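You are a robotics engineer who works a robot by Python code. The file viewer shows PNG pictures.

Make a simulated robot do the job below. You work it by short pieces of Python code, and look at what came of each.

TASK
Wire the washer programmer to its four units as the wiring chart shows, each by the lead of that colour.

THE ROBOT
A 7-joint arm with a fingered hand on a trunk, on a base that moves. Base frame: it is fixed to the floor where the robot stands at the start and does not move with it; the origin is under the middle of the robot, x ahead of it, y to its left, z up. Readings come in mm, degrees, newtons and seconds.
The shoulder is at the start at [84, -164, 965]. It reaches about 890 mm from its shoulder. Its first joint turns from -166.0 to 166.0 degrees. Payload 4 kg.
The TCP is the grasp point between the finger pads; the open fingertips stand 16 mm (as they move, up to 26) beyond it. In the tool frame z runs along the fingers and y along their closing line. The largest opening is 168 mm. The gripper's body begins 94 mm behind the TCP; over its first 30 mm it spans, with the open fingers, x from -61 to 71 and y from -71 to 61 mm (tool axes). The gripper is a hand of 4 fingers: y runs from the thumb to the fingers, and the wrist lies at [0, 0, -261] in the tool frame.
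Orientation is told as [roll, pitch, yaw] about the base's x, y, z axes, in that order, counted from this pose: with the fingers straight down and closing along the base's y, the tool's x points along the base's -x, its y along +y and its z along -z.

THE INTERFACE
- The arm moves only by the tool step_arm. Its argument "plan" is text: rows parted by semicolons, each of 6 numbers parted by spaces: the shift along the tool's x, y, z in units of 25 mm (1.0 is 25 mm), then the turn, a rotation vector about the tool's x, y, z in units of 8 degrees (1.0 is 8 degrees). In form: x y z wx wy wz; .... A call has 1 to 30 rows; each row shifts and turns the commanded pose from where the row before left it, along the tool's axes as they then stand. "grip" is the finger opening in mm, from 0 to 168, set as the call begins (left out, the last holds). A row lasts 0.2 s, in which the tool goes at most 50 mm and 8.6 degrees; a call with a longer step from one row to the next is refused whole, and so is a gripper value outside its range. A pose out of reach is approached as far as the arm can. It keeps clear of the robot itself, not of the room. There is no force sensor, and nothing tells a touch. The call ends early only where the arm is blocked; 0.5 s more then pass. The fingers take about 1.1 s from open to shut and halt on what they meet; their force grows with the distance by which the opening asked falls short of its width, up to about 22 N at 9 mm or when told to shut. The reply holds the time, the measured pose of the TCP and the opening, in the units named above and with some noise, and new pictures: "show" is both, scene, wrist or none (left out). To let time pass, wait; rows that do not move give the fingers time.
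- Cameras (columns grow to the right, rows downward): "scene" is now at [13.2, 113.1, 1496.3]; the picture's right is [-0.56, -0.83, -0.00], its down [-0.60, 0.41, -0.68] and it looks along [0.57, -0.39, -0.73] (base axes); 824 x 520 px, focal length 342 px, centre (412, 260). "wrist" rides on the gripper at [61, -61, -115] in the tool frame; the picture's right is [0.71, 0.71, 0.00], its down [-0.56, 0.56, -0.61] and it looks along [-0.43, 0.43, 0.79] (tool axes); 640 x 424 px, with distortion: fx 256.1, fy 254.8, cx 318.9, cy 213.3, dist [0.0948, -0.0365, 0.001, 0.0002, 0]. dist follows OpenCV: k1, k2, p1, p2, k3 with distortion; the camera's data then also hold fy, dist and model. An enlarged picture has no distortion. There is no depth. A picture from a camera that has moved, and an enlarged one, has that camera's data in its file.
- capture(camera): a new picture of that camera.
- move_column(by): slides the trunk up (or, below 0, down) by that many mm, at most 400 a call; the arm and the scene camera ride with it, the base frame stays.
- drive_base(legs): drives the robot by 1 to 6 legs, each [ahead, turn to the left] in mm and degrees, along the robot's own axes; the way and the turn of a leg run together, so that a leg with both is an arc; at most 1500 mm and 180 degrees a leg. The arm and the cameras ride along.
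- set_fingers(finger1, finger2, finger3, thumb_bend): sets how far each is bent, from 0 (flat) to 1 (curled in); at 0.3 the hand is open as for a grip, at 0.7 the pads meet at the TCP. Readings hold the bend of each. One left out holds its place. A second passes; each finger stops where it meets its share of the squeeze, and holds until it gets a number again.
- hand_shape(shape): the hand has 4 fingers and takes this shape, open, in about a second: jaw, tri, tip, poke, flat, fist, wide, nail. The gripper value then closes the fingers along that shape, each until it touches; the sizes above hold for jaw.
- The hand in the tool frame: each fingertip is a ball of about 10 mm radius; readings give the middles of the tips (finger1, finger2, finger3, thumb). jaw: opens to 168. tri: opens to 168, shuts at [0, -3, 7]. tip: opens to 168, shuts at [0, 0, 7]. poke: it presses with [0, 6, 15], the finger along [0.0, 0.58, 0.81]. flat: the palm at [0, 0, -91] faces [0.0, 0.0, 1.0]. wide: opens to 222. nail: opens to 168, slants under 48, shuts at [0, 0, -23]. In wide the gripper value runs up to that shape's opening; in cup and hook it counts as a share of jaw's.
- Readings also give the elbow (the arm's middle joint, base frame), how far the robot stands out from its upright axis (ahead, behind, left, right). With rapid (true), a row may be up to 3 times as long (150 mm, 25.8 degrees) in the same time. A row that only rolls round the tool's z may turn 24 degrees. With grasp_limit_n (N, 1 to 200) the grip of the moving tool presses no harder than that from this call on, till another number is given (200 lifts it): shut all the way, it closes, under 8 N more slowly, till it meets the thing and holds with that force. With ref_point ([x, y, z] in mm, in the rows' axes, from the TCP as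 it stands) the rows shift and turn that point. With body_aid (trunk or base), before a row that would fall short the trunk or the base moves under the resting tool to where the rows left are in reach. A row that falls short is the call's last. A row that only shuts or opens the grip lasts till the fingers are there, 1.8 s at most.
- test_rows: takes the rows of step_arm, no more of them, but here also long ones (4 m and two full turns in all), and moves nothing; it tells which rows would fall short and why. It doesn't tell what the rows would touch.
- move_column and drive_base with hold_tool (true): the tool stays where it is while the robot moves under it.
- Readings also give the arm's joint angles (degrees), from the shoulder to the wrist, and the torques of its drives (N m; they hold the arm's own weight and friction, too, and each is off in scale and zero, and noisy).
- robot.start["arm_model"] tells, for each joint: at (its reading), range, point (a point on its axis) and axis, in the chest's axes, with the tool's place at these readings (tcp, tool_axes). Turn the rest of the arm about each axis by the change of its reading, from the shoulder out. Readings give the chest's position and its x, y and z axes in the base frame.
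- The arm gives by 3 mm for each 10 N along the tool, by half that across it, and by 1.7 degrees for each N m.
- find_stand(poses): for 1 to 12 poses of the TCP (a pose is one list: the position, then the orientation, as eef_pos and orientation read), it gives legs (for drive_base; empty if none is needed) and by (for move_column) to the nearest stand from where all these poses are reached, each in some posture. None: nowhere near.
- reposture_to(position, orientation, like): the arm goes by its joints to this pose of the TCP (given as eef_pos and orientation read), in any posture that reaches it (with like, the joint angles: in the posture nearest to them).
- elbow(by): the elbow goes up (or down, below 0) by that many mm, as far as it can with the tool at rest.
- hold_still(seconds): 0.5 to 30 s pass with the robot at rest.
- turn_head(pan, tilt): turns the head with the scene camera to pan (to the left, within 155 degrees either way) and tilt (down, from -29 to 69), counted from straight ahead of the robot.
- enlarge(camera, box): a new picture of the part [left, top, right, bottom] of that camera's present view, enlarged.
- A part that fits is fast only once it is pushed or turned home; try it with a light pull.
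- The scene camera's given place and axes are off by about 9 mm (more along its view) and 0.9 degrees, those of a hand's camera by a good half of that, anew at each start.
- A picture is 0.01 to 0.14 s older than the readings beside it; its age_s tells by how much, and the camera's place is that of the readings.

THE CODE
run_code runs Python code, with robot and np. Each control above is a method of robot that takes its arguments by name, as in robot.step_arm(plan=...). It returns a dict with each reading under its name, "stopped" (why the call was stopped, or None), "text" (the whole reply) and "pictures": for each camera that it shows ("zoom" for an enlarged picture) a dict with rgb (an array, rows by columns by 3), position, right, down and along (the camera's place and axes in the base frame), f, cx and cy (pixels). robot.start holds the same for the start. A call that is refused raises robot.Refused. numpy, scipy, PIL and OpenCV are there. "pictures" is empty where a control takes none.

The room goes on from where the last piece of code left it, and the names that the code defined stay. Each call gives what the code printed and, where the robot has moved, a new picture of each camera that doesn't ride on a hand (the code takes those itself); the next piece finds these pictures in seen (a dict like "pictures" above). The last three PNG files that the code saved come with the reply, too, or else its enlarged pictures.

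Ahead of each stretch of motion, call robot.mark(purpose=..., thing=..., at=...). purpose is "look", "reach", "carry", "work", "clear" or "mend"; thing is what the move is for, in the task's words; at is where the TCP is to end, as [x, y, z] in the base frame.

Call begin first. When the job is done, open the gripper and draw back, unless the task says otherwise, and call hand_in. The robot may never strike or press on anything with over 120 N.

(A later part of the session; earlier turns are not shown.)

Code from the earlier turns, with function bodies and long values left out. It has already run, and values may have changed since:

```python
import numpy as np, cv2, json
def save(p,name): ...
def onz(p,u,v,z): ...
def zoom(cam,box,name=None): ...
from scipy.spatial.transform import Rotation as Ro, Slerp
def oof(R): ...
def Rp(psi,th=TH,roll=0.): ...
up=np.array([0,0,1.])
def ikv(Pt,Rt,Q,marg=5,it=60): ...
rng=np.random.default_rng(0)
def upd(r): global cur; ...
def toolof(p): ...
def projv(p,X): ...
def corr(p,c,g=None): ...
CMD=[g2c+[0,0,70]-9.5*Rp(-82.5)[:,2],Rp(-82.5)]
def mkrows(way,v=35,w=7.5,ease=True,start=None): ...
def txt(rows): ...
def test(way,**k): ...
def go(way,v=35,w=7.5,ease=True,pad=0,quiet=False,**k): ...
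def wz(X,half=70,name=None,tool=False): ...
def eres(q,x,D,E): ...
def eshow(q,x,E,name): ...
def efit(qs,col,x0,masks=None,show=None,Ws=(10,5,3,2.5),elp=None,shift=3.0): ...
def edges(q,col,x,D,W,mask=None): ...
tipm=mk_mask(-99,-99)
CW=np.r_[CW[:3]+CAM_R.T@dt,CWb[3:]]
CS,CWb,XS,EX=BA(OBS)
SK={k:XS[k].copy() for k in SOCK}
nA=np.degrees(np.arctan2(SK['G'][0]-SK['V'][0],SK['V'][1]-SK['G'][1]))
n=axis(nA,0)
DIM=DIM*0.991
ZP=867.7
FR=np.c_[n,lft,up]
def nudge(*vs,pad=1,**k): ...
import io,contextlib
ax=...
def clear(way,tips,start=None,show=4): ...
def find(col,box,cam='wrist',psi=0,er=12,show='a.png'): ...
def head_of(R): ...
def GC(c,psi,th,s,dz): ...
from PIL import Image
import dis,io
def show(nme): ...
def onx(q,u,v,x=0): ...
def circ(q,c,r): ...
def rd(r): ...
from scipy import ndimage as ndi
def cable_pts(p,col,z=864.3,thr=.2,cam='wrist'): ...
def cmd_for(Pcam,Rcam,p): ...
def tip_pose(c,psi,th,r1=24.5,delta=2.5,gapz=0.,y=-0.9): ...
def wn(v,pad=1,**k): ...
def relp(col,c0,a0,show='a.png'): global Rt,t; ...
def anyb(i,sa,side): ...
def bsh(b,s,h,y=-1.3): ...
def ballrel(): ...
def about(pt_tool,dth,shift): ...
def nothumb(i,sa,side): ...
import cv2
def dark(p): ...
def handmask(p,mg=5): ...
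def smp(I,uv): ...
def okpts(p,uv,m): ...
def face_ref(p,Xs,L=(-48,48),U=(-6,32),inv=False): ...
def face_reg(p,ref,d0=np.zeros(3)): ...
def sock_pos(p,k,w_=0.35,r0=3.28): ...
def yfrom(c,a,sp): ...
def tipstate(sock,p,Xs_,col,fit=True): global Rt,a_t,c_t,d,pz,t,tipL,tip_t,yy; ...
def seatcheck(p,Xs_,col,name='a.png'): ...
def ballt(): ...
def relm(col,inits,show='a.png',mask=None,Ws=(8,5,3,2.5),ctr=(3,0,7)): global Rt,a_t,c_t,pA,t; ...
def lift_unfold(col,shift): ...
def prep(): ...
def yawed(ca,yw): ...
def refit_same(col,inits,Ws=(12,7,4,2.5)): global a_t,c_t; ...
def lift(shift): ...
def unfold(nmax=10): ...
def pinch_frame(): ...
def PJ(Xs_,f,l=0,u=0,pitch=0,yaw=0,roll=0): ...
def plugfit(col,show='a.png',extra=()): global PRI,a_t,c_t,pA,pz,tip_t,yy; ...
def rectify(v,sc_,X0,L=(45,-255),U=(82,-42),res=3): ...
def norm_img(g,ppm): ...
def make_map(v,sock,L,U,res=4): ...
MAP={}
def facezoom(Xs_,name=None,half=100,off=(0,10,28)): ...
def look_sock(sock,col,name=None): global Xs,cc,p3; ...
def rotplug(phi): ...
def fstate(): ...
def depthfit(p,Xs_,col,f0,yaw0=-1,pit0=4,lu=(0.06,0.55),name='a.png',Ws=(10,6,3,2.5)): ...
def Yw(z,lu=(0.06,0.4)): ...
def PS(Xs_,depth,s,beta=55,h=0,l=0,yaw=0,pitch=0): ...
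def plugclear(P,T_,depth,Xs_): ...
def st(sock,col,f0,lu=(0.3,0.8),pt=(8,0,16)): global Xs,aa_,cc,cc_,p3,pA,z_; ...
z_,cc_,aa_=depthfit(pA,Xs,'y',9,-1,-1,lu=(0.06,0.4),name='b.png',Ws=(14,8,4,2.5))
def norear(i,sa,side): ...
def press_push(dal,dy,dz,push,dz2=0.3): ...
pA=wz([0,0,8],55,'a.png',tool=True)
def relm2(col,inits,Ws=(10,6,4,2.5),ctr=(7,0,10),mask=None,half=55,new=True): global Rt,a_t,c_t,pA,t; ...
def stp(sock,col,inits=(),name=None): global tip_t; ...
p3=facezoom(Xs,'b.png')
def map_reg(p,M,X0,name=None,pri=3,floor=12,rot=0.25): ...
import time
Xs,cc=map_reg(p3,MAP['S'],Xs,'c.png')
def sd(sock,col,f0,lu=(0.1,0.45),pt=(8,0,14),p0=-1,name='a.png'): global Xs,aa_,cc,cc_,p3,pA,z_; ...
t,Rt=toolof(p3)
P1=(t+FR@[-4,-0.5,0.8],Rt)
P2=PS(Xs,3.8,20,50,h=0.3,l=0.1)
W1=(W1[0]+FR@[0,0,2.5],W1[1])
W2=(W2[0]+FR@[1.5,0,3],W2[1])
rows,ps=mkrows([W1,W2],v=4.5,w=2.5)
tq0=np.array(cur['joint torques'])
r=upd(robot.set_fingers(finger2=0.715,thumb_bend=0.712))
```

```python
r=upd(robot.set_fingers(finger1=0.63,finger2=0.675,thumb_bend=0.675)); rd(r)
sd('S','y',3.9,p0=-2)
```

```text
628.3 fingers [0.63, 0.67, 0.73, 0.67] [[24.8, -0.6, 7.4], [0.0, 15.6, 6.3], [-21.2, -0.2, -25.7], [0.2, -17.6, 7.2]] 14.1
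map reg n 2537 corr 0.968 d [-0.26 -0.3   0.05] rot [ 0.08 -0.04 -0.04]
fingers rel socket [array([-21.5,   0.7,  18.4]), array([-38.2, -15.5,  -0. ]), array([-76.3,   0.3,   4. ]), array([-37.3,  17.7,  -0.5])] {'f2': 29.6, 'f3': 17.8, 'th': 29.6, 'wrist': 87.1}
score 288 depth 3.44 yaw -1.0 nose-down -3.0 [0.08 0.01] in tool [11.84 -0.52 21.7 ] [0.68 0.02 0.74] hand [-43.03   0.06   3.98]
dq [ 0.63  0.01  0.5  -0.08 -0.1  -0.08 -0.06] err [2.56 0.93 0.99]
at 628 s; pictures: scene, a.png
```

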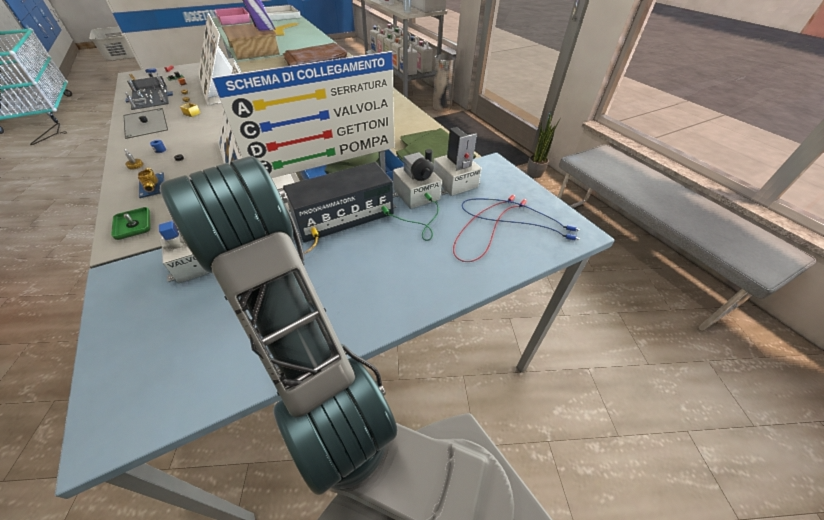

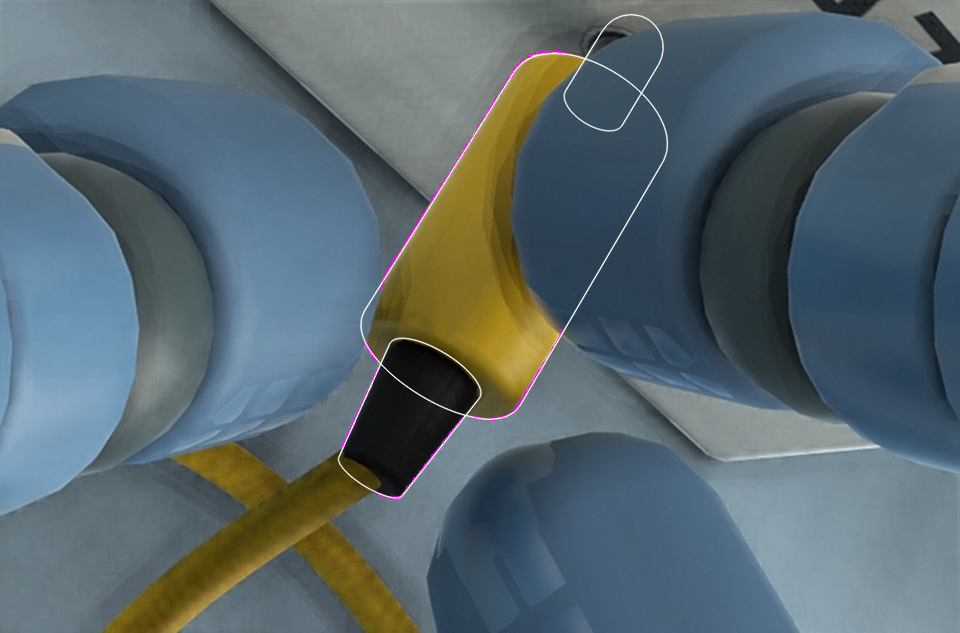

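```python
r=nudge([0,0.2,-1.8],pad=0)
r=upd(robot.set_fingers(finger2=0.712,thumb_bend=0.708)); rd(r)
r=nudge([3,0,0.6],[3.5,0,0.6],[3.5,0,0.3],pad=1); rd(r)
sd('S','y',6.5,p0=-1)
```

```text
t 628.9 None err [ 2.18 -0.51  0.49] tips [0.0, 15.6, 6.3] [-0.3, -16.3, 7.2] dq [ 0.43  0.01  0.41  0.1  -0.09 -0.12 -0.06]
630.1 fingers [0.63, 0.7, 0.73, 0.71] [[24.8, -0.6, 7.4], [1.0, 9.1, 7.1], [-21.2, -0.2, -25.7], [-0.1, -12.0, 7.7]] 11.1
t 631.3 None err [-3.49  2.42 -0.81] tips [0.1, 11.3, 5.7] [0.7, -9.7, 7.5] dq [ 2.84  0.26 -2.24 -5.25  0.21 -2.27 -0.08]
631.3 fingers [0.63, 0.7, 0.73, 0.7] [[24.8, -0.6, 7.4], [0.1, 11.3, 5.7], [-21.2, -0.2, -25.7], [0.7, -9.7, 7.5]] 10.9
map reg n 2308 corr 0.975 d [2.38 0.99 0.52] rot [ 0.11 -0.02 -0.04]
fingers rel socket [array([-18.3,   1.9,  17.1]), array([-35.6, -10.1,  -0.7]), array([-73.3,   1.4,   3.4]), array([-33.8,  10.9,  -1.4])] {'f2': 29.0, 'f3': 18.1, 'th': 29.0, 'wrist': 87.8}
score 119 depth 5.50 yaw -3.2 nose-down -2.4 [-0.11  0.  ] in tool [12.46  0.02 20.  ] [0.68 0.06 0.73] hand [-40.     1.24   2.93]
dq [ 2.84  0.26 -2.24 -5.25  0.21 -2.27 -0.08] err [-3.49  2.42 -0.81]
at 631 s; pictures: scene, a.png
```

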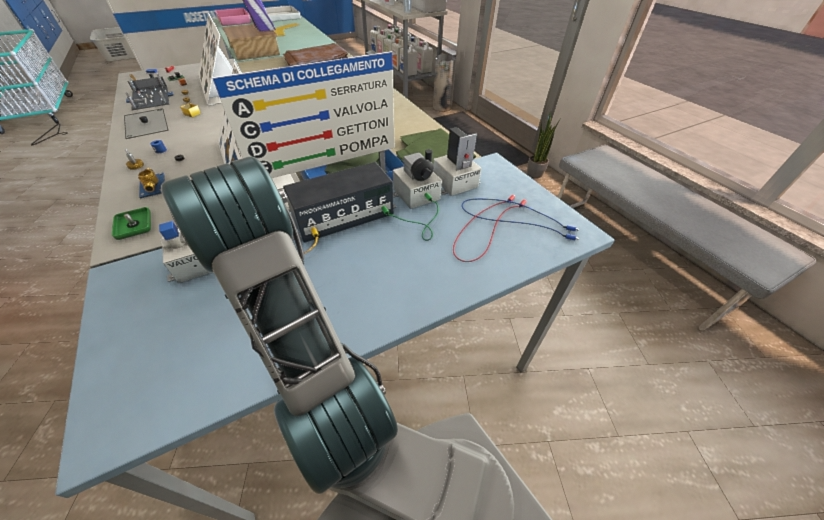

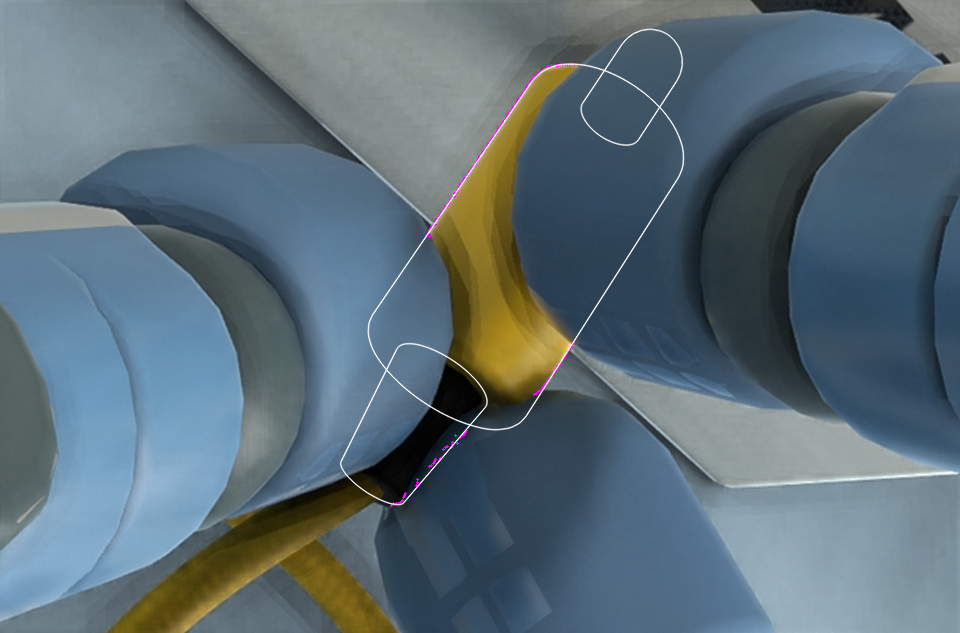

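```python
r=nudge([1.5,-2.2,1.2],[3,-0.7,0.5],pad=1); rd(r)
sd('S','y',8,p0=-1)
```

```text
t 632.0 None err [-4.3   1.46 -0.21] tips [-0.4, 9.4, 6.2] [-0.5, -11.1, 6.7] dq [ 3.27  1.06 -2.88 -5.23  0.32 -2.4  -0.09]
632.0 fingers [0.63, 0.7, 0.73, 0.71] [[24.8, -0.6, 7.4], [-0.4, 9.4, 6.2], [-21.2, -0.2, -25.7], [-0.5, -11.1, 6.7]] 11.0
map reg n 2268 corr 0.960 d [-0.88  0.05  0.07] rot [0.07 0.02 0.02]
fingers rel socket [array([-13.7,  -0.5,  18.5]), array([-30.9, -10.6,   0.1]), array([-68.7,  -1.1,   4.7]), array([-30.6,   9.9,  -0.4])] {'f2': 30.5, 'f3': 19.4, 'th': 30.4, 'wrist': 89.1}
score 131 depth 9.56 yaw -0.0 nose-down -0.6 [ 0.03 -0.  ] in tool [11.53 -1.29 20.01] [0.65 0.   0.76] hand [-35.4   -1.2    4.33]
dq [ 3.27  1.06 -2.88 -5.23  0.32 -2.4  -0.09] err [-4.3   1.46 -0.21]
at 632 s; pictures: scene, a.png
```

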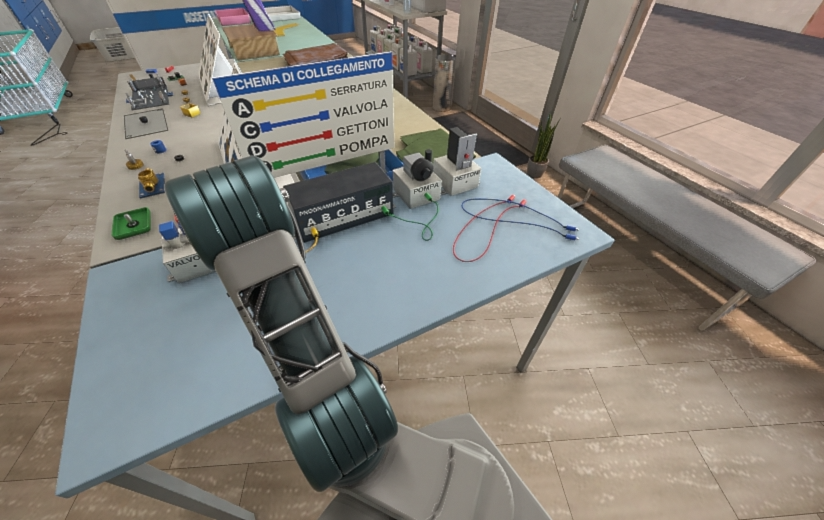

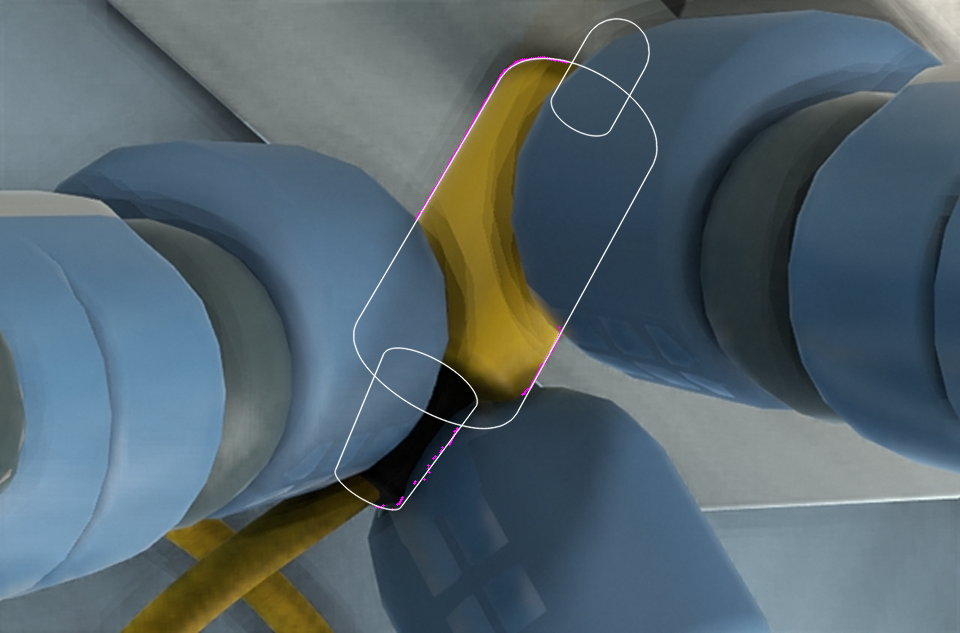

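```python
r=nudge([-6,0.5,-0.6],[-6,0.5,-0.6],pad=1); rd(r)
sd('S','y',9,p0=0)
```

```text
t 633.1 None err [ 4.65 -0.14  2.19] tips [0.2, 10.8, 6.5] [0.5, -11.6, 8.9] dq [-0.46  0.22  0.95  1.45 -0.11  0.52 -0.03]
633.1 fingers [0.63, 0.7, 0.73, 0.7] [[24.8, -0.6, 7.4], [0.2, 10.8, 6.5], [-21.2, -0.2, -25.7], [0.5, -11.6, 8.9]] 11.0
map reg n 2477 corr 0.958 d [-1.16  0.04  0.4 ] rot [ 0.1  -0.01 -0.08]
fingers rel socket [array([-17.5,  -1.7,  19.8]), array([-33.8, -13. ,   1.4]), array([-72.3,  -1.9,   5.2]), array([-31.7,   9.4,   0.1])] {'f2': 31.9, 'f3': 19.9, 'th': 31.9, 'wrist': 89.1}
score 145 depth 9.41 yaw 1.5 nose-down -0.8 [0.23 0.  ] in tool [12.55 -2.   23.49] [ 0.64 -0.03  0.76] hand [-38.94  -2.2    5.34]
dq [-0.46  0.22  0.95  1.45 -0.11  0.52 -0.03] err [ 4.65 -0.14  2.19]
at 633 s; pictures: scene, a.png
```

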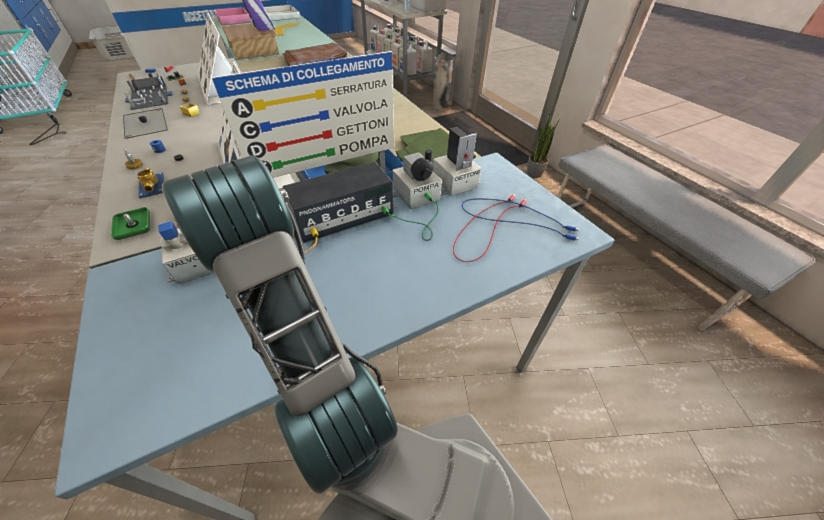

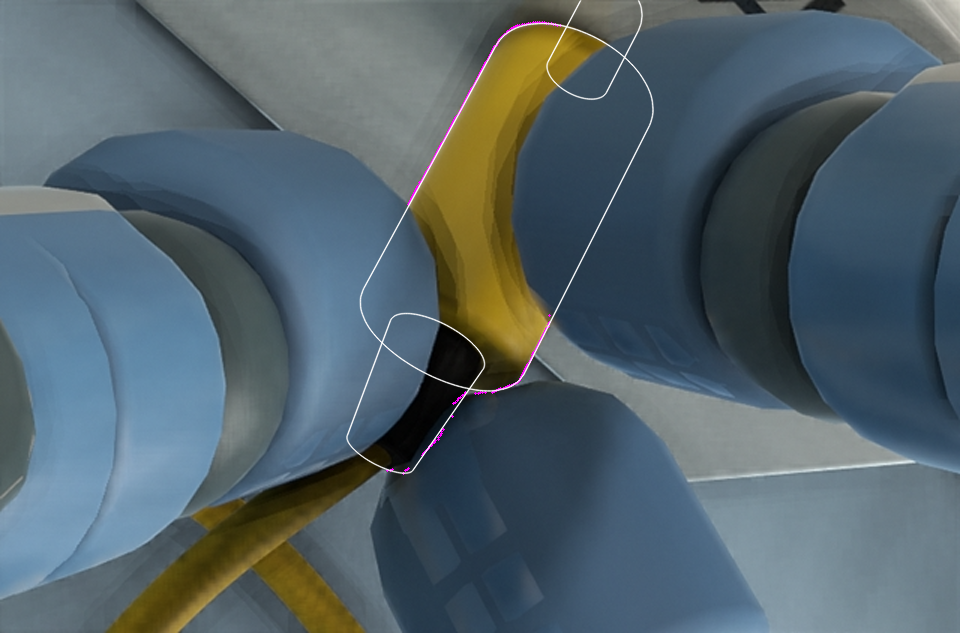

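```python
robot.mark(purpose='clear',thing='yellow plug in SERRATURA',at=[float(v) for v in CMD[0]-50*n+60*up])
r=upd(robot.set_fingers(finger1=0.60,finger2=0.60,thumb_bend=0.62)); rd(r)
sd('S','y',9,p0=0)
zs=zoom('scene',[440,170,600,272],'b.png')
zb1=zoom('scene',[530,208,600,252],'c.png')
```

```text
634.4 fingers [0.6, 0.62, 0.73, 0.62] [[29.3, 0.0, 7.0], [0.2, 25.8, 5.8], [-21.2, -0.2, -25.7], [0.1, -27.3, 7.3]] 25.2
map reg n 2406 corr 0.944 d [-0.53  0.06 -1.02] rot [ 0.06  0.09 -0.16]
fingers rel socket [array([-16.6,  -2.1,  22.3]), array([-36.1, -27.9,   0.6]), array([-73.9,  -1.8,   4.2]), array([-34.9,  25.2,  -0.4])] {'f2': 29.7, 'f3': 17.9, 'th': 29.7, 'wrist': 87.2}
score 307 depth 9.04 yaw 0.7 nose-down 0.2 [0.17 0.  ] in tool [14.65 -2.14 23.47] [ 0.63 -0.01  0.77] hand [-40.63  -2.08   4.16]
dq [ 0.52  0.09  0.41  0.02 -0.14 -0.07 -0.06] err [ 3.05 -0.19  1.69]
at 634 s; pictures: scene, a.png, b.png, c.png
```

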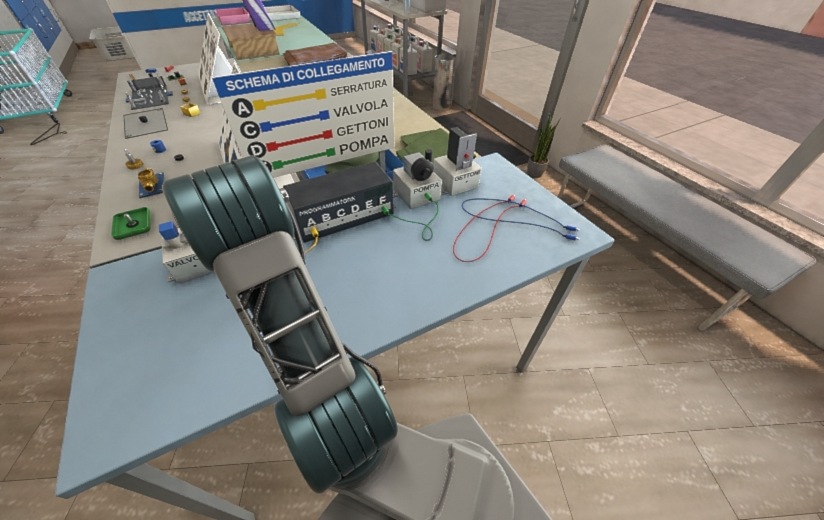

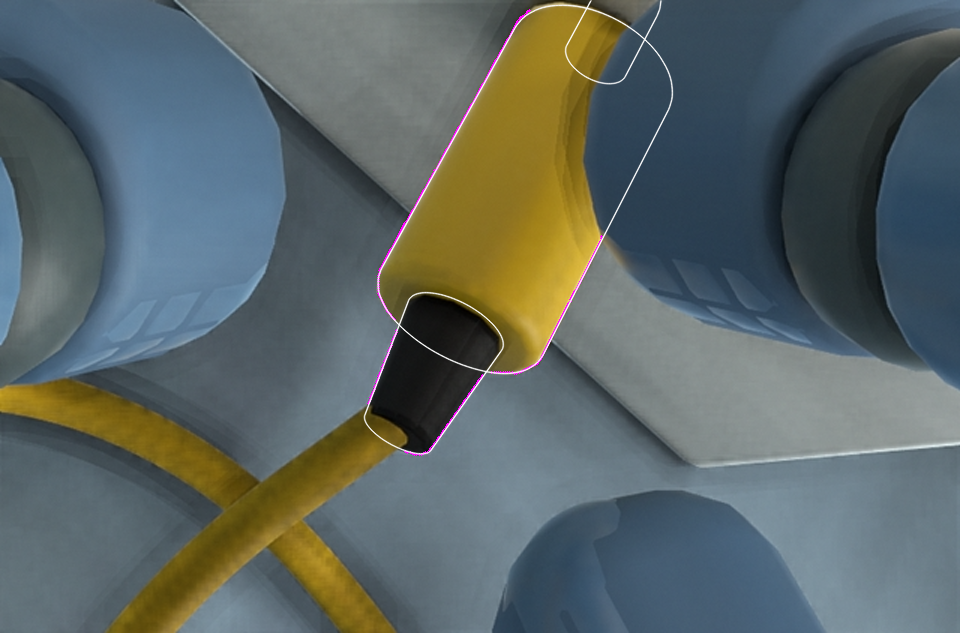

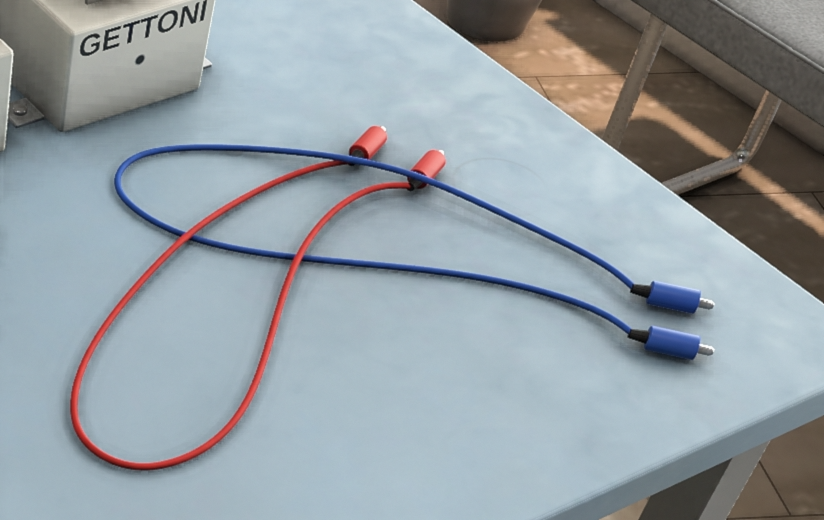

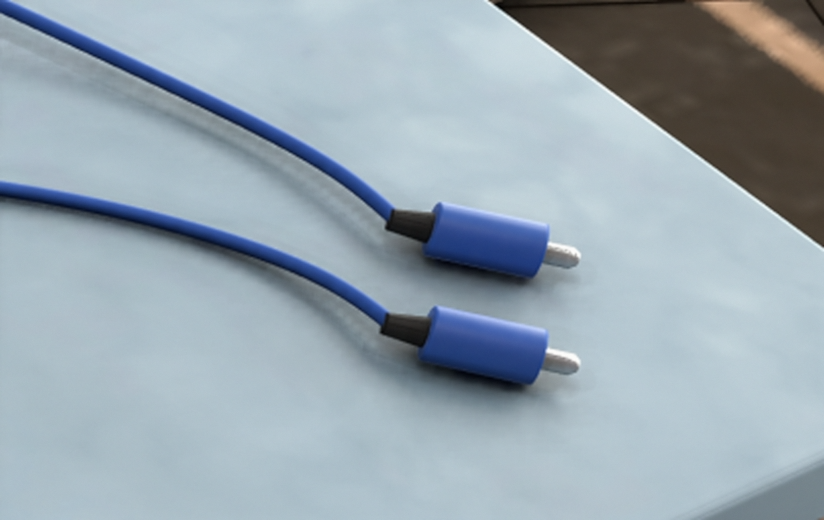

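```python
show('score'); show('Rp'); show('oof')
cb1,hb1=find('b',[556,221,590,235],cam='scene',psi=-141,er=10,show='a.png')
cb2,hb2=find('b',[556,232,590,246],cam='scene',psi=-141,er=10,show='b.png')
import matplotlib; matplotlib.use('Agg'); import matplotlib.pyplot as plt
zs=zoom('scene',[405,165,605,290])
fig,ax=plt.subplots(figsize=(10,6))
for col,cn in (('b','b'),('r','r'),('g','g')):
    X,uv,dt=cable_pts(zs,col,cam='scene',thr=.3); k=(X[:,0]>330)&(X[:,0]<725)&(X[:,1]>-760); ax.plot(-X[k,1],X[k,0],cn+'.',ms=2)
for k in 'CDFPG': ax.plot(-SK[k][1],SK[k][0],'ks'); ax.text(-SK[k][1],SK[k][0]+8,k)
ax.plot([100,800],[385-11,385-88],'k-'); ax.set_aspect('equal'); ax.grid(); fig.savefig('c.png',dpi=90); plt.close(fig)
```

```text
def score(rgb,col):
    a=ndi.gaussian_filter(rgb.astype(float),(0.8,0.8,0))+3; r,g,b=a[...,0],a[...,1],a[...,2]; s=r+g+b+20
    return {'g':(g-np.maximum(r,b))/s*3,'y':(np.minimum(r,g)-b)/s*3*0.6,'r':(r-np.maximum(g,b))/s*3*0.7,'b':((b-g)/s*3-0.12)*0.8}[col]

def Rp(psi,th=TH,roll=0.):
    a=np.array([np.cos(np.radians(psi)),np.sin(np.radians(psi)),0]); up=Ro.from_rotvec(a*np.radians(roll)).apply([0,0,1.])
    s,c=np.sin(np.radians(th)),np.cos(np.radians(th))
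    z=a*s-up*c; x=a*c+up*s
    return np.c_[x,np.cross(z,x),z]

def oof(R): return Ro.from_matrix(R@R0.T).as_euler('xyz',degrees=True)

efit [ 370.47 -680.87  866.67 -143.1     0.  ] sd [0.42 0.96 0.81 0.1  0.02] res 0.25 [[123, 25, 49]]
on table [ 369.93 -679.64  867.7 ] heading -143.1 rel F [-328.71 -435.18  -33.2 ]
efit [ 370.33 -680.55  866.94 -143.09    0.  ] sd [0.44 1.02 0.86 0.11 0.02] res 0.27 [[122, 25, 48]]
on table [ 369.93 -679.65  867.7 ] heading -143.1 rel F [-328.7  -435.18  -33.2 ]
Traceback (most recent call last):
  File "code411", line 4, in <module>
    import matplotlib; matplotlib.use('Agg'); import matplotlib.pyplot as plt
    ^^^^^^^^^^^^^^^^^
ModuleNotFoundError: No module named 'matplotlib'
at 634 s; pictures: a.png, b.png
```

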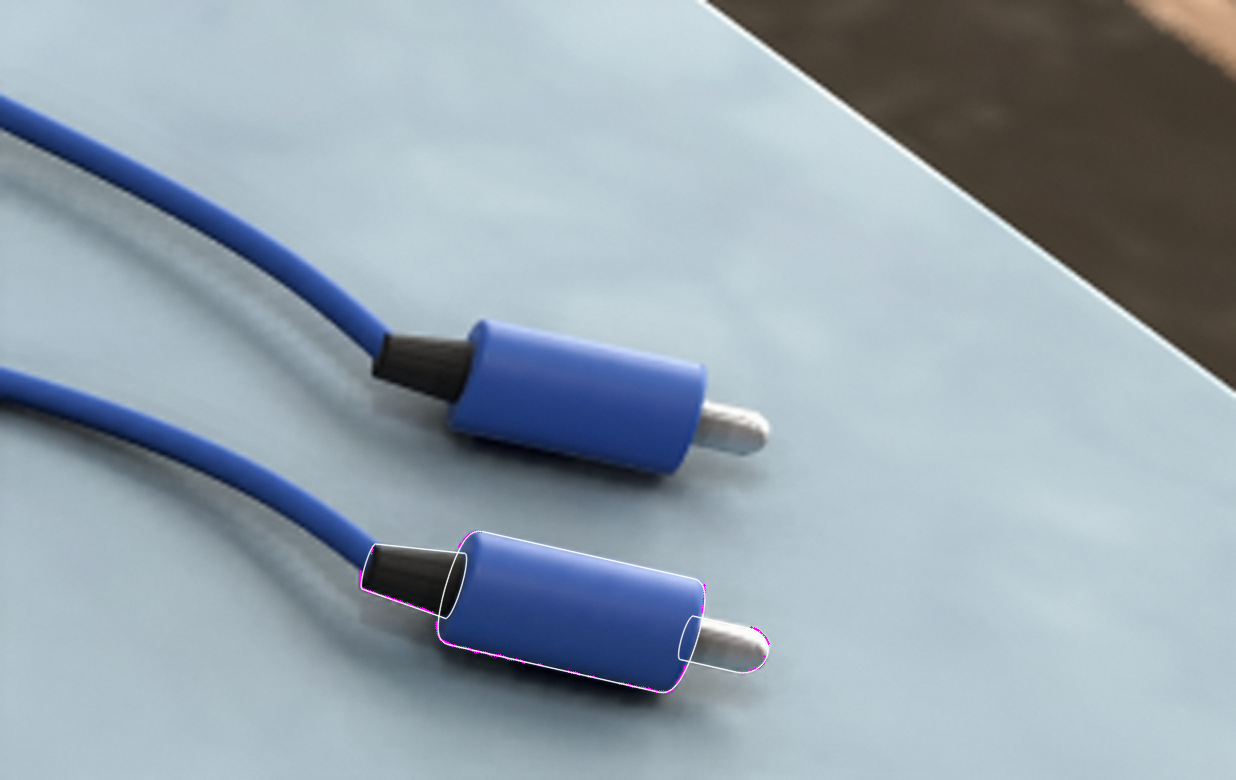

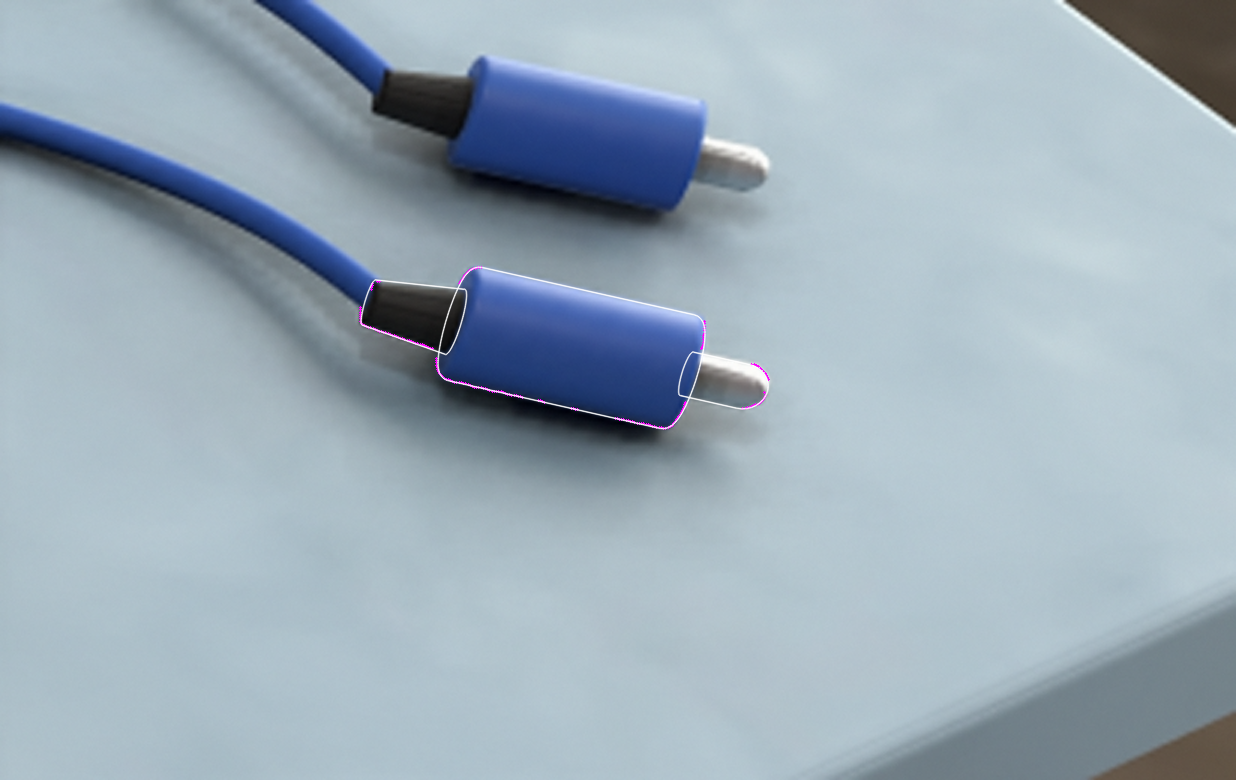

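```python
zz=zoom('scene',[556,215,590,237]); q=corr(zz,CS)
y=efit([q],'b',np.r_[395,-712,867.7,-142,0],[tipm],Ws=(30,15,6,3),elp=(0,.03),show=['a.png']); cb1=onz(q,*projv(q,y[:3])[0],ZP); hb1=y[3]; print(cb1,hb1)
def planview(p,name,x0=300,x1=800,y0=300,y1=-850,res=1.0,z=864.,marks=()):
    q=corr(p,CS); yy_,xx_=np.meshgrid(np.arange(y0,y1,-1/res),np.arange(x1,x0,-1/res)); uv=projv(q,np.c_[xx_.ravel(),yy_.ravel(),np.full(xx_.size,z)])
    im=np.stack([ndi.map_coordinates(p['rgb'][...,i].astype(float),[uv[:,1]-.5,uv[:,0]-.5],order=1) for i in range(3)],-1).reshape(*xx_.shape,3).astype(np.uint8).copy()
    for x_ in range(int(np.ceil(x0/100))*100,x1+1,100): v=int((x1-x_)*res); cv2.line(im,(0,v),(im.shape[1],v),(90,90,90),1); cv2.putText(im,str(x_),(2,v-2),0,.4,(255,255,0))
    for y_ in range(int(np.ceil(y1/100))*100,y0+1,100): u=int((y0-y_)*res); cv2.line(im,(u,0),(u,im.shape[0]),(90,90,90),1); cv2.putText(im,str(y_),(u+2,im.shape[0]-4),0,.4,(255,255,0))
    for m in marks: cv2.circle(im,(int((y0-m[1])*res),int((x1-m[0])*res)),3,(255,0,255),-1)
    Image.fromarray(im).save(name)
zs=zoom('scene',[330,150,620,332]); planview(zs,'b.png',x0=260,x1=780,y0=-100,y1=-850,res=1.4,marks=[SK[k] for k in 'CDFPG'])
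Hb=tip_pose(cb1,hb1,19.5,r1=23.7,delta=4.5,gapz=20); Hb0=tip_pose(cb1,hb1,19.3,r1=24,delta=5,gapz=-7)
W1=(CMD[0]+FR@[-45,-5,45],Rp(nA,42)); way=[W1,(np.array([620,-100,985.]),Rp(-35,30)),(np.array([520,-420,985.]),Rp(-85,22)),(np.array([430,-650,945.]),Rp(-130,19.5)),Hb]
test(way+[Hb0],v=45,w=8)
print(robot.find_stand(poses=[list(Hb0[0])+list(oof(Hb0[1]))])['text'])
```

```text
efit [ 412.48 -753.06  834.73 -142.69    0.  ] sd [0.56 1.31 1.04 0.11 0.02] res 0.28 [[186, 22, 37]]
[ 394.1 -712.   867.7] -142.68642800002843
23 rows: would fall short: row 19, 20, 21, 22 (row 19: the arm can't take that pose from this posture; short by 23.0 mm and 4.0 degrees; no clear posture reaches the last pose from here; it does with the base 200.0 mm ahead and 0.0 to the left; it does with the tool turned by [-11.0, -9.0, 5.0] degrees about the base axes; with body_aid the robot looks for a place from which the rows are in reach)
fingertips at the last pose, as now bent (base frame): [[384.0, -719.0, 881.0], [391.0, -681.0, 872.0], [431.0, -683.0, 895.0], [423.0, -724.0, 871.0]]
legs: [[0.0, -76.0], [309.2, 0.0], [0.0, 76.0]]
by: 0.0
at 634 s; pictures: scene, a.png, b.png
```

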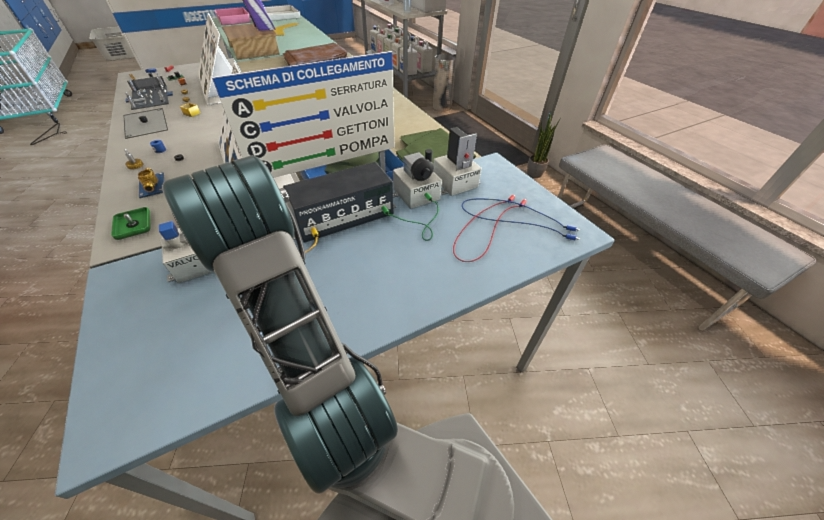

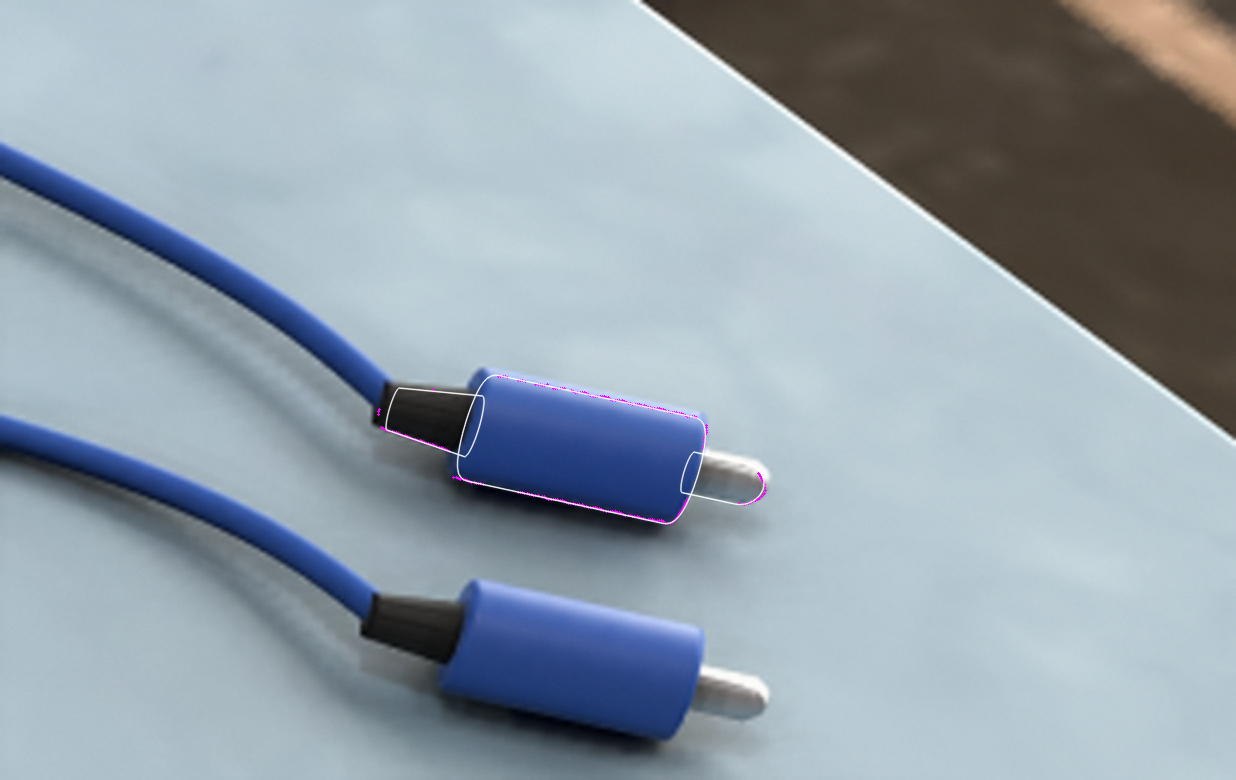

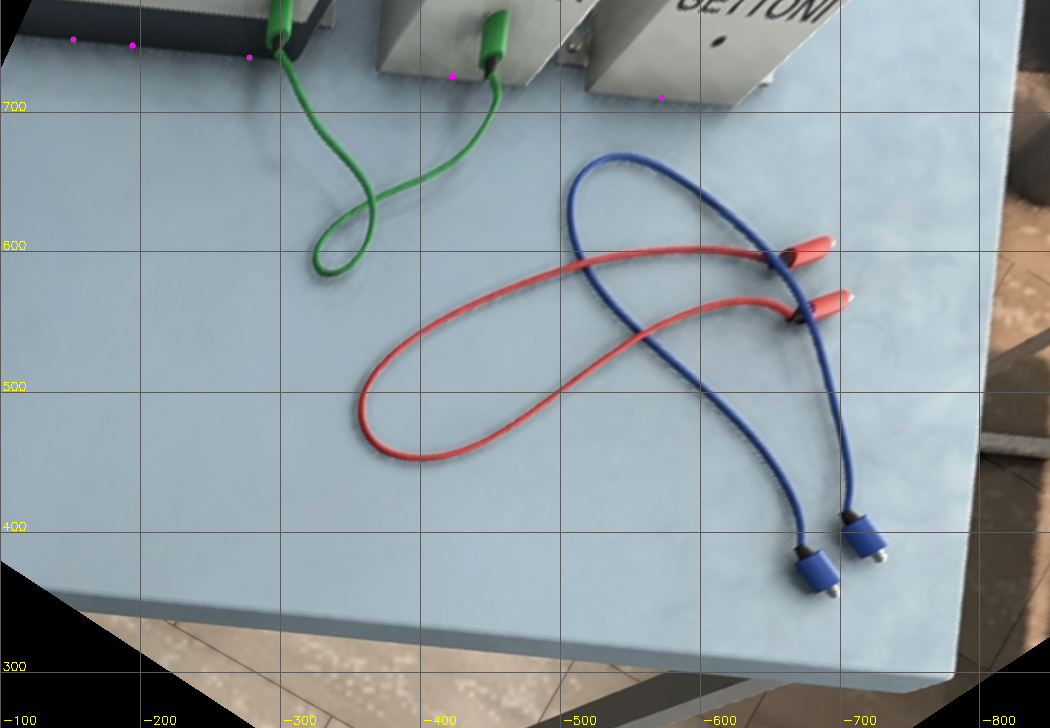

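```python
import types
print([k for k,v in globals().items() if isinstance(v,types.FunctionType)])
print(robot.start['arm_model'])
print(cur['text'])
```

```text
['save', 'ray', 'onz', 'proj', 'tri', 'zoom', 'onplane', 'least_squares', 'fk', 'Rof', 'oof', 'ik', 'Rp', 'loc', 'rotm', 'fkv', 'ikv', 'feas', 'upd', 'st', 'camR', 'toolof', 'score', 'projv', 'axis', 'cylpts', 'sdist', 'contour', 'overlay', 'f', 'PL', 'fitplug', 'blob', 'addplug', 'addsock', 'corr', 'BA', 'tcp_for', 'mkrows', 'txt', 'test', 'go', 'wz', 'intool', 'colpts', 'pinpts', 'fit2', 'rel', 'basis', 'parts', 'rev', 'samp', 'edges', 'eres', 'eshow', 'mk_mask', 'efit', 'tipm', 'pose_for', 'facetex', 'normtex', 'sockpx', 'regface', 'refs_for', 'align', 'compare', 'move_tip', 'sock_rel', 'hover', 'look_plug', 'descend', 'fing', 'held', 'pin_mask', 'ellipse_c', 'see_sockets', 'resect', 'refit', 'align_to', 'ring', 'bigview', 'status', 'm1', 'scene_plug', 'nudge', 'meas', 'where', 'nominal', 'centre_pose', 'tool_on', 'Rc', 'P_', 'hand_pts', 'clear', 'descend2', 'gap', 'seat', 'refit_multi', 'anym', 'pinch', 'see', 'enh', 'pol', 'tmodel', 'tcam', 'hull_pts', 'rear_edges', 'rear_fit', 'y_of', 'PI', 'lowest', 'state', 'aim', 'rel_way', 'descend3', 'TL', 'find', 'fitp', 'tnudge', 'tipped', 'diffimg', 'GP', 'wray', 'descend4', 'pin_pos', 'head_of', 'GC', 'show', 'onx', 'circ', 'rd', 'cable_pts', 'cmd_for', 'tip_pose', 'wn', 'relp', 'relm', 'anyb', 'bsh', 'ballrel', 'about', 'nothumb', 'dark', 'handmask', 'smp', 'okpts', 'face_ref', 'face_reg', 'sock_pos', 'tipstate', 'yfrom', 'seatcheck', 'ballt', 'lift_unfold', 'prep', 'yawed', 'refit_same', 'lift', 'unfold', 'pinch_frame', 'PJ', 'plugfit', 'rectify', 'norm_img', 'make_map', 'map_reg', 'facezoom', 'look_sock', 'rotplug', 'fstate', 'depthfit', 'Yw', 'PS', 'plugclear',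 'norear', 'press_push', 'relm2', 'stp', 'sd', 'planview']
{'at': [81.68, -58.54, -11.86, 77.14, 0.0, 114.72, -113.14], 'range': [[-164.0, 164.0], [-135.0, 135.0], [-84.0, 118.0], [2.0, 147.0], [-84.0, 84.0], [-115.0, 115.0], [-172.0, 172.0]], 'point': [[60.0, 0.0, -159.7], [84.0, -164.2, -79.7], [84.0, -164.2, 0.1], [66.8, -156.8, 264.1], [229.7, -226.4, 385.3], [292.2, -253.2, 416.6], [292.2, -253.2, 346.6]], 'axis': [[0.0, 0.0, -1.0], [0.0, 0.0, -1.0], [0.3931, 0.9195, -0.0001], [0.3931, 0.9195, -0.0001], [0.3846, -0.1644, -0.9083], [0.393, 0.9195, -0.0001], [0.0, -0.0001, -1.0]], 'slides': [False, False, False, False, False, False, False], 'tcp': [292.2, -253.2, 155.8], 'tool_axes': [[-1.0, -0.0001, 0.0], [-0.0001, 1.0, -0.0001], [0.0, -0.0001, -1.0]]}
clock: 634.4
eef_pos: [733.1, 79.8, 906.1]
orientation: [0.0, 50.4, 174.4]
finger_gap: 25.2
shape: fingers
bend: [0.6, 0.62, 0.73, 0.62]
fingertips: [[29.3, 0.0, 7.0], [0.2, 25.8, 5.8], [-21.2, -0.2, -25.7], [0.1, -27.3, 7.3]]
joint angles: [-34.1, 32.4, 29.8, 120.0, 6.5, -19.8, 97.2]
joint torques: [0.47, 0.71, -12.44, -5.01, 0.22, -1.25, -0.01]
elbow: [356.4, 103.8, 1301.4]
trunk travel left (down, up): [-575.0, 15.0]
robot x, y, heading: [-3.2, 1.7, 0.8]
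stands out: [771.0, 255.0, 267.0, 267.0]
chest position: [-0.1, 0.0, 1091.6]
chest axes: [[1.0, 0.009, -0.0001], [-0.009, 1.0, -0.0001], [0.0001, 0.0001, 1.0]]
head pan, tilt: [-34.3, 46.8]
at 634 s; pictures: none, as the robot has not moved
```

```python
TG={'b1':tip_pose(cb1,-142.7,19.3,r1=24,delta=-3,gapz=-5),'b2':tip_pose(cb2,-143,19.3,r1=24,delta=-3,gapz=-5),
    'r1':tip_pose(np.array([597,-672,867.7]),-74,19.3,r1=24,delta=-3,gapz=-5),'r2':tip_pose(np.array([558,-683,867.7]),-72,19.3,r1=24,delta=-3,gapz=-5)}
for k in 'CVDG':
    TG[k+'42']=PS(SK[k],4,8,42); TG[k+'55']=PS(SK[k],14,8,55)
names=list(TG)
def feas2(x,y,hd,z=1091,ns=8,marg=6,names=names):
    H=Ro.from_euler('z',hd,degrees=True).as_matrix();Ps=[];Rs=[]
    for k in names:
        p,R=TG[k]; Ps+=[H.T@(p-[x,y,z])]*ns; Rs+=[H.T@R]*ns
    Q=rng.uniform([-80,-70,0,60,-40,-30,-150],[110,80,60,130,40,80,170],(len(Ps),7))
    Q,e=ikv(np.array(Ps),np.array(Rs),Q,marg,it=45); e=e.reshape(-1,ns); j=e.argmin(1)
    return e.min(1),Q.reshape(-1,ns,7)[np.arange(len(names)),j]
print(names)
t0=time.time()
for x,y,hd in [(0,0,0),(0,0,-30),(60,0,0),(100,0,0),(100,-30,-25),(60,-100,0),(60,-100,-45),(100,-100,-45),(60,-150,0),(60,-150,-60),(100,-150,-55),(60,-200,0),(60,-200,-70),(100,-200,-60),(60,-250,0),(60,-300,0)]:
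    e,Q=feas2(x,y,hd); print((x,y,hd),np.round(e).astype(int))
print(time.time()-t0)
```

```text
['b1', 'b2', 'r1', 'r2', 'C42', 'C55', 'V42', 'V55', 'D42', 'D55', 'G42', 'G55']
(0, 0, 0) [59 34 48 34  0  0  0  0  0  0  8  0]
(0, 0, -30) [46 20 36 21  0  0  0  0  0  0  0  0]
(60, 0, 0) [39 11 19  6  0  0  0  0  0  0  0  0]
(100, 0, 0) [26  0  0  0  0  0  0  0  0  0  0  0]
(100, -30, -25) [0 0 0 0 0 0 0 0 0 0 0 0]
(60, -100, 0) [0 0 0 0 0 0 0 0 0 0 0 0]
(60, -100, -45) [0 0 0 0 0 0 0 0 0 0 0 0]
(100, -100, -45) [0 0 0 0 0 0 0 0 0 0 0 0]
(60, -150, 0) [0 0 0 0 0 0 0 0 0 0 0 0]
(60, -150, -60) [0 0 0 0 0 0 0 0 0 0 0 0]
(100, -150, -55) [0 0 0 0 0 0 0 0 0 0 0 0]
(60, -200, 0) [0 0 0 0 0 0 0 0 0 0 0 0]
(60, -200, -70) [ 0  0  0  0  0  0 10  0  0  0  0  0]
(100, -200, -60) [0 0 0 0 0 0 0 0 0 0 0 0]
(60, -250, 0) [0 0 0 0 0 0 0 0 0 0 0 0]
(60, -300, 0) [ 0  0  0  0  0  0 17  8  0  0  0  0]
0.7940912246704102
at 634 s; pictures: none, as the robot has not moved
```

```python
def pl(k): return [float(v) for v in list(TG[k][0])+list(oof(TG[k][1]))]
print(robot.find_stand(poses=[pl(k) for k in names])['text'])
print(robot.find_stand(poses=[pl(k) for k in names if k[0]!='V'])['text'])
for x,y,hd in [(60,-180,-10),(70,-140,-50),(60,-200,0),(75,-300,0),(60,-170,-35)]:
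    e,Q=feas2(x,y,hd,marg=14,ns=16); print((x,y,hd),np.round(e).astype(int))
    for k,q_ in zip(names,Q):
        if k in('b1','r1','V55','V42','C42'): print('   ',k,np.round(q_).astype(int))
w=robot.capture(camera='scene')['pictures']['scene']; print(w['position'])
```

```text
legs: [[0.0, -71.6], [237.2, 0.0], [0.0, 56.6]]
by: 0.0
legs: [[0.0, -76.0], [309.2, 0.0], [0.0, 76.0]]
by: 0.0
(60, -180, -10) [0 0 0 0 0 0 0 0 0 0 0 0]
    b1 [ 15  33  41  87  28  46 153]
    r1 [ 49 -28  40  88  16  37 121]
    C42 [  4 -40  18 133  20  -8 117]
    V42 [-44 -18  52  73  38  24 122]
    V55 [-89  39  61  66  36   6 115]
(70, -140, -50) [0 0 0 0 0 0 0 0 0 0 0 0]
    b1 [-18  23  40  88  29  47 156]
    r1 [ -5  -8  40  88  14  36 117]
    C42 [-108   73   29  114   -7   -4   82]
    V42 [-93  -3  52  73  35  22 119]
    V55 [-56 -57  69  51  54  20 120]
(60, -200, 0) [0 0 0 0 0 0 0 0 0 0 0 0]
    b1 [ 31  25  37  94  28  45 156]
    r1 [ 57 -26  38  91  16  35 122]
    C42 [ 62 -98  38  99  27   9 119]
    V42 [-25 -31  56  65  42  28 121]
    V55 [-23 -38  61  68  51  14 126]
(75, -300, 0) [ 0  0  0  0  0  0 10  2  0  0  0  0]
    b1 [  6  52  29 108  25  38 158]
    r1 [ 63 -47  30 106  19  32 135]
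    C42 [ -7 -31  19 132  27  -4 127]
    V42 [-54  -1  74  30  48  39 107]
    V55 [-57  -1  79  30  54  25 109]
(60, -170, -35) [0 0 0 0 0 0 0 0 0 0 0 0]
    b1 [-19  43  43  84  29  48 151]
    r1 [ 26 -33  41  87  17  38 123]
    C42 [-90  66  27 117  -4  -6  85]
    V42 [-75 -10  55  66  38  26 119]
    V55 [-65 -27  60  68  48  12 125]
[  12.   113.5 1542.8]
at 634 s; pictures: scene
```

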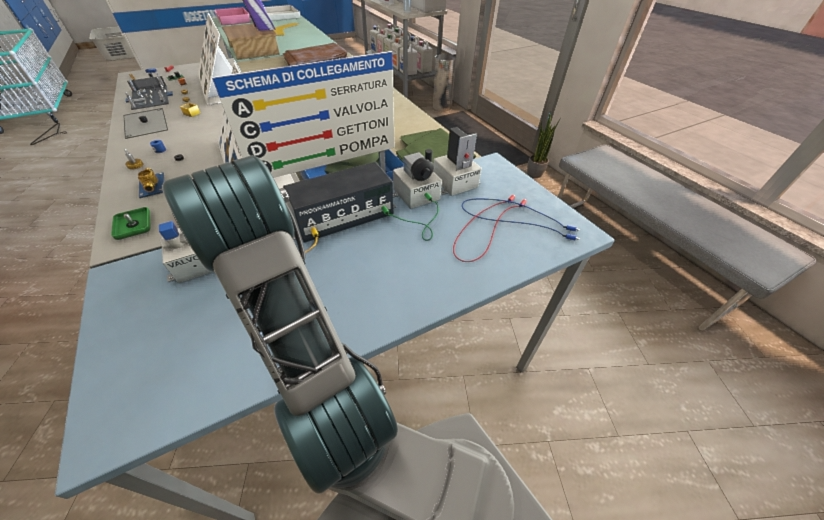

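```python
W1=(CMD[0]+FR@[-40,0,25],Rp(nA,45)); way=[W1,(np.array([630,-20,985.]),Rp(-22,33)),(np.array([545,-230,1000.]),Rp(-55,24)),(np.array([470,-450,1000.]),Rp(-90,20))]
clear(way,(30,26,21,27)); test(way,v=42,w=7.5)
robot.mark(purpose='clear',thing='yellow plug in SERRATURA',at=[float(v) for v in W1[0]])
rows,ps=mkrows(way,v=42,w=7.5)
r=go([W1],v=18,ease=True,quiet=True)
p3=facezoom(Xs,half=90); Xs,cc=map_reg(p3,MAP['S'],Xs); seatcheck(p3,Xs,'y','a.png')
w=robot.capture(camera='wrist')['pictures']['wrist']; save(w,'b.png')
```

```text
clear: [(14.6, 'S', 'f1tip', 0.01), (16.2, 'table', 'f3tip', 0.01), (17.0, 'table', 'f3', 0.01), (20.5, 'S', 'f1', 0.01)]
17 rows: every row is in reach
fingertips at the last pose, as now bent (base frame): [[473.0, -480.0, 1006.0], [447.0, -452.0, 997.0], [473.0, -421.0, 1019.0], [500.0, -452.0, 995.0]]
map reg n 4191 corr 0.879 d [0.31 0.19 0.24] rot [ 0.3  -0.02 -0.02]
efit [759.92  77.97 901.42  -4.41   0.03] sd [0.24 0.14 0.29 0.22 0.16] res 0.12 [[112, 0, 0]]
body offset from fully seated (fwd,left,up) [ 0.6  -0.34  0.  ]  free fit [ 0.46 -0.41  0.16]
at 636 s; pictures: scene, a.png, b.png
```

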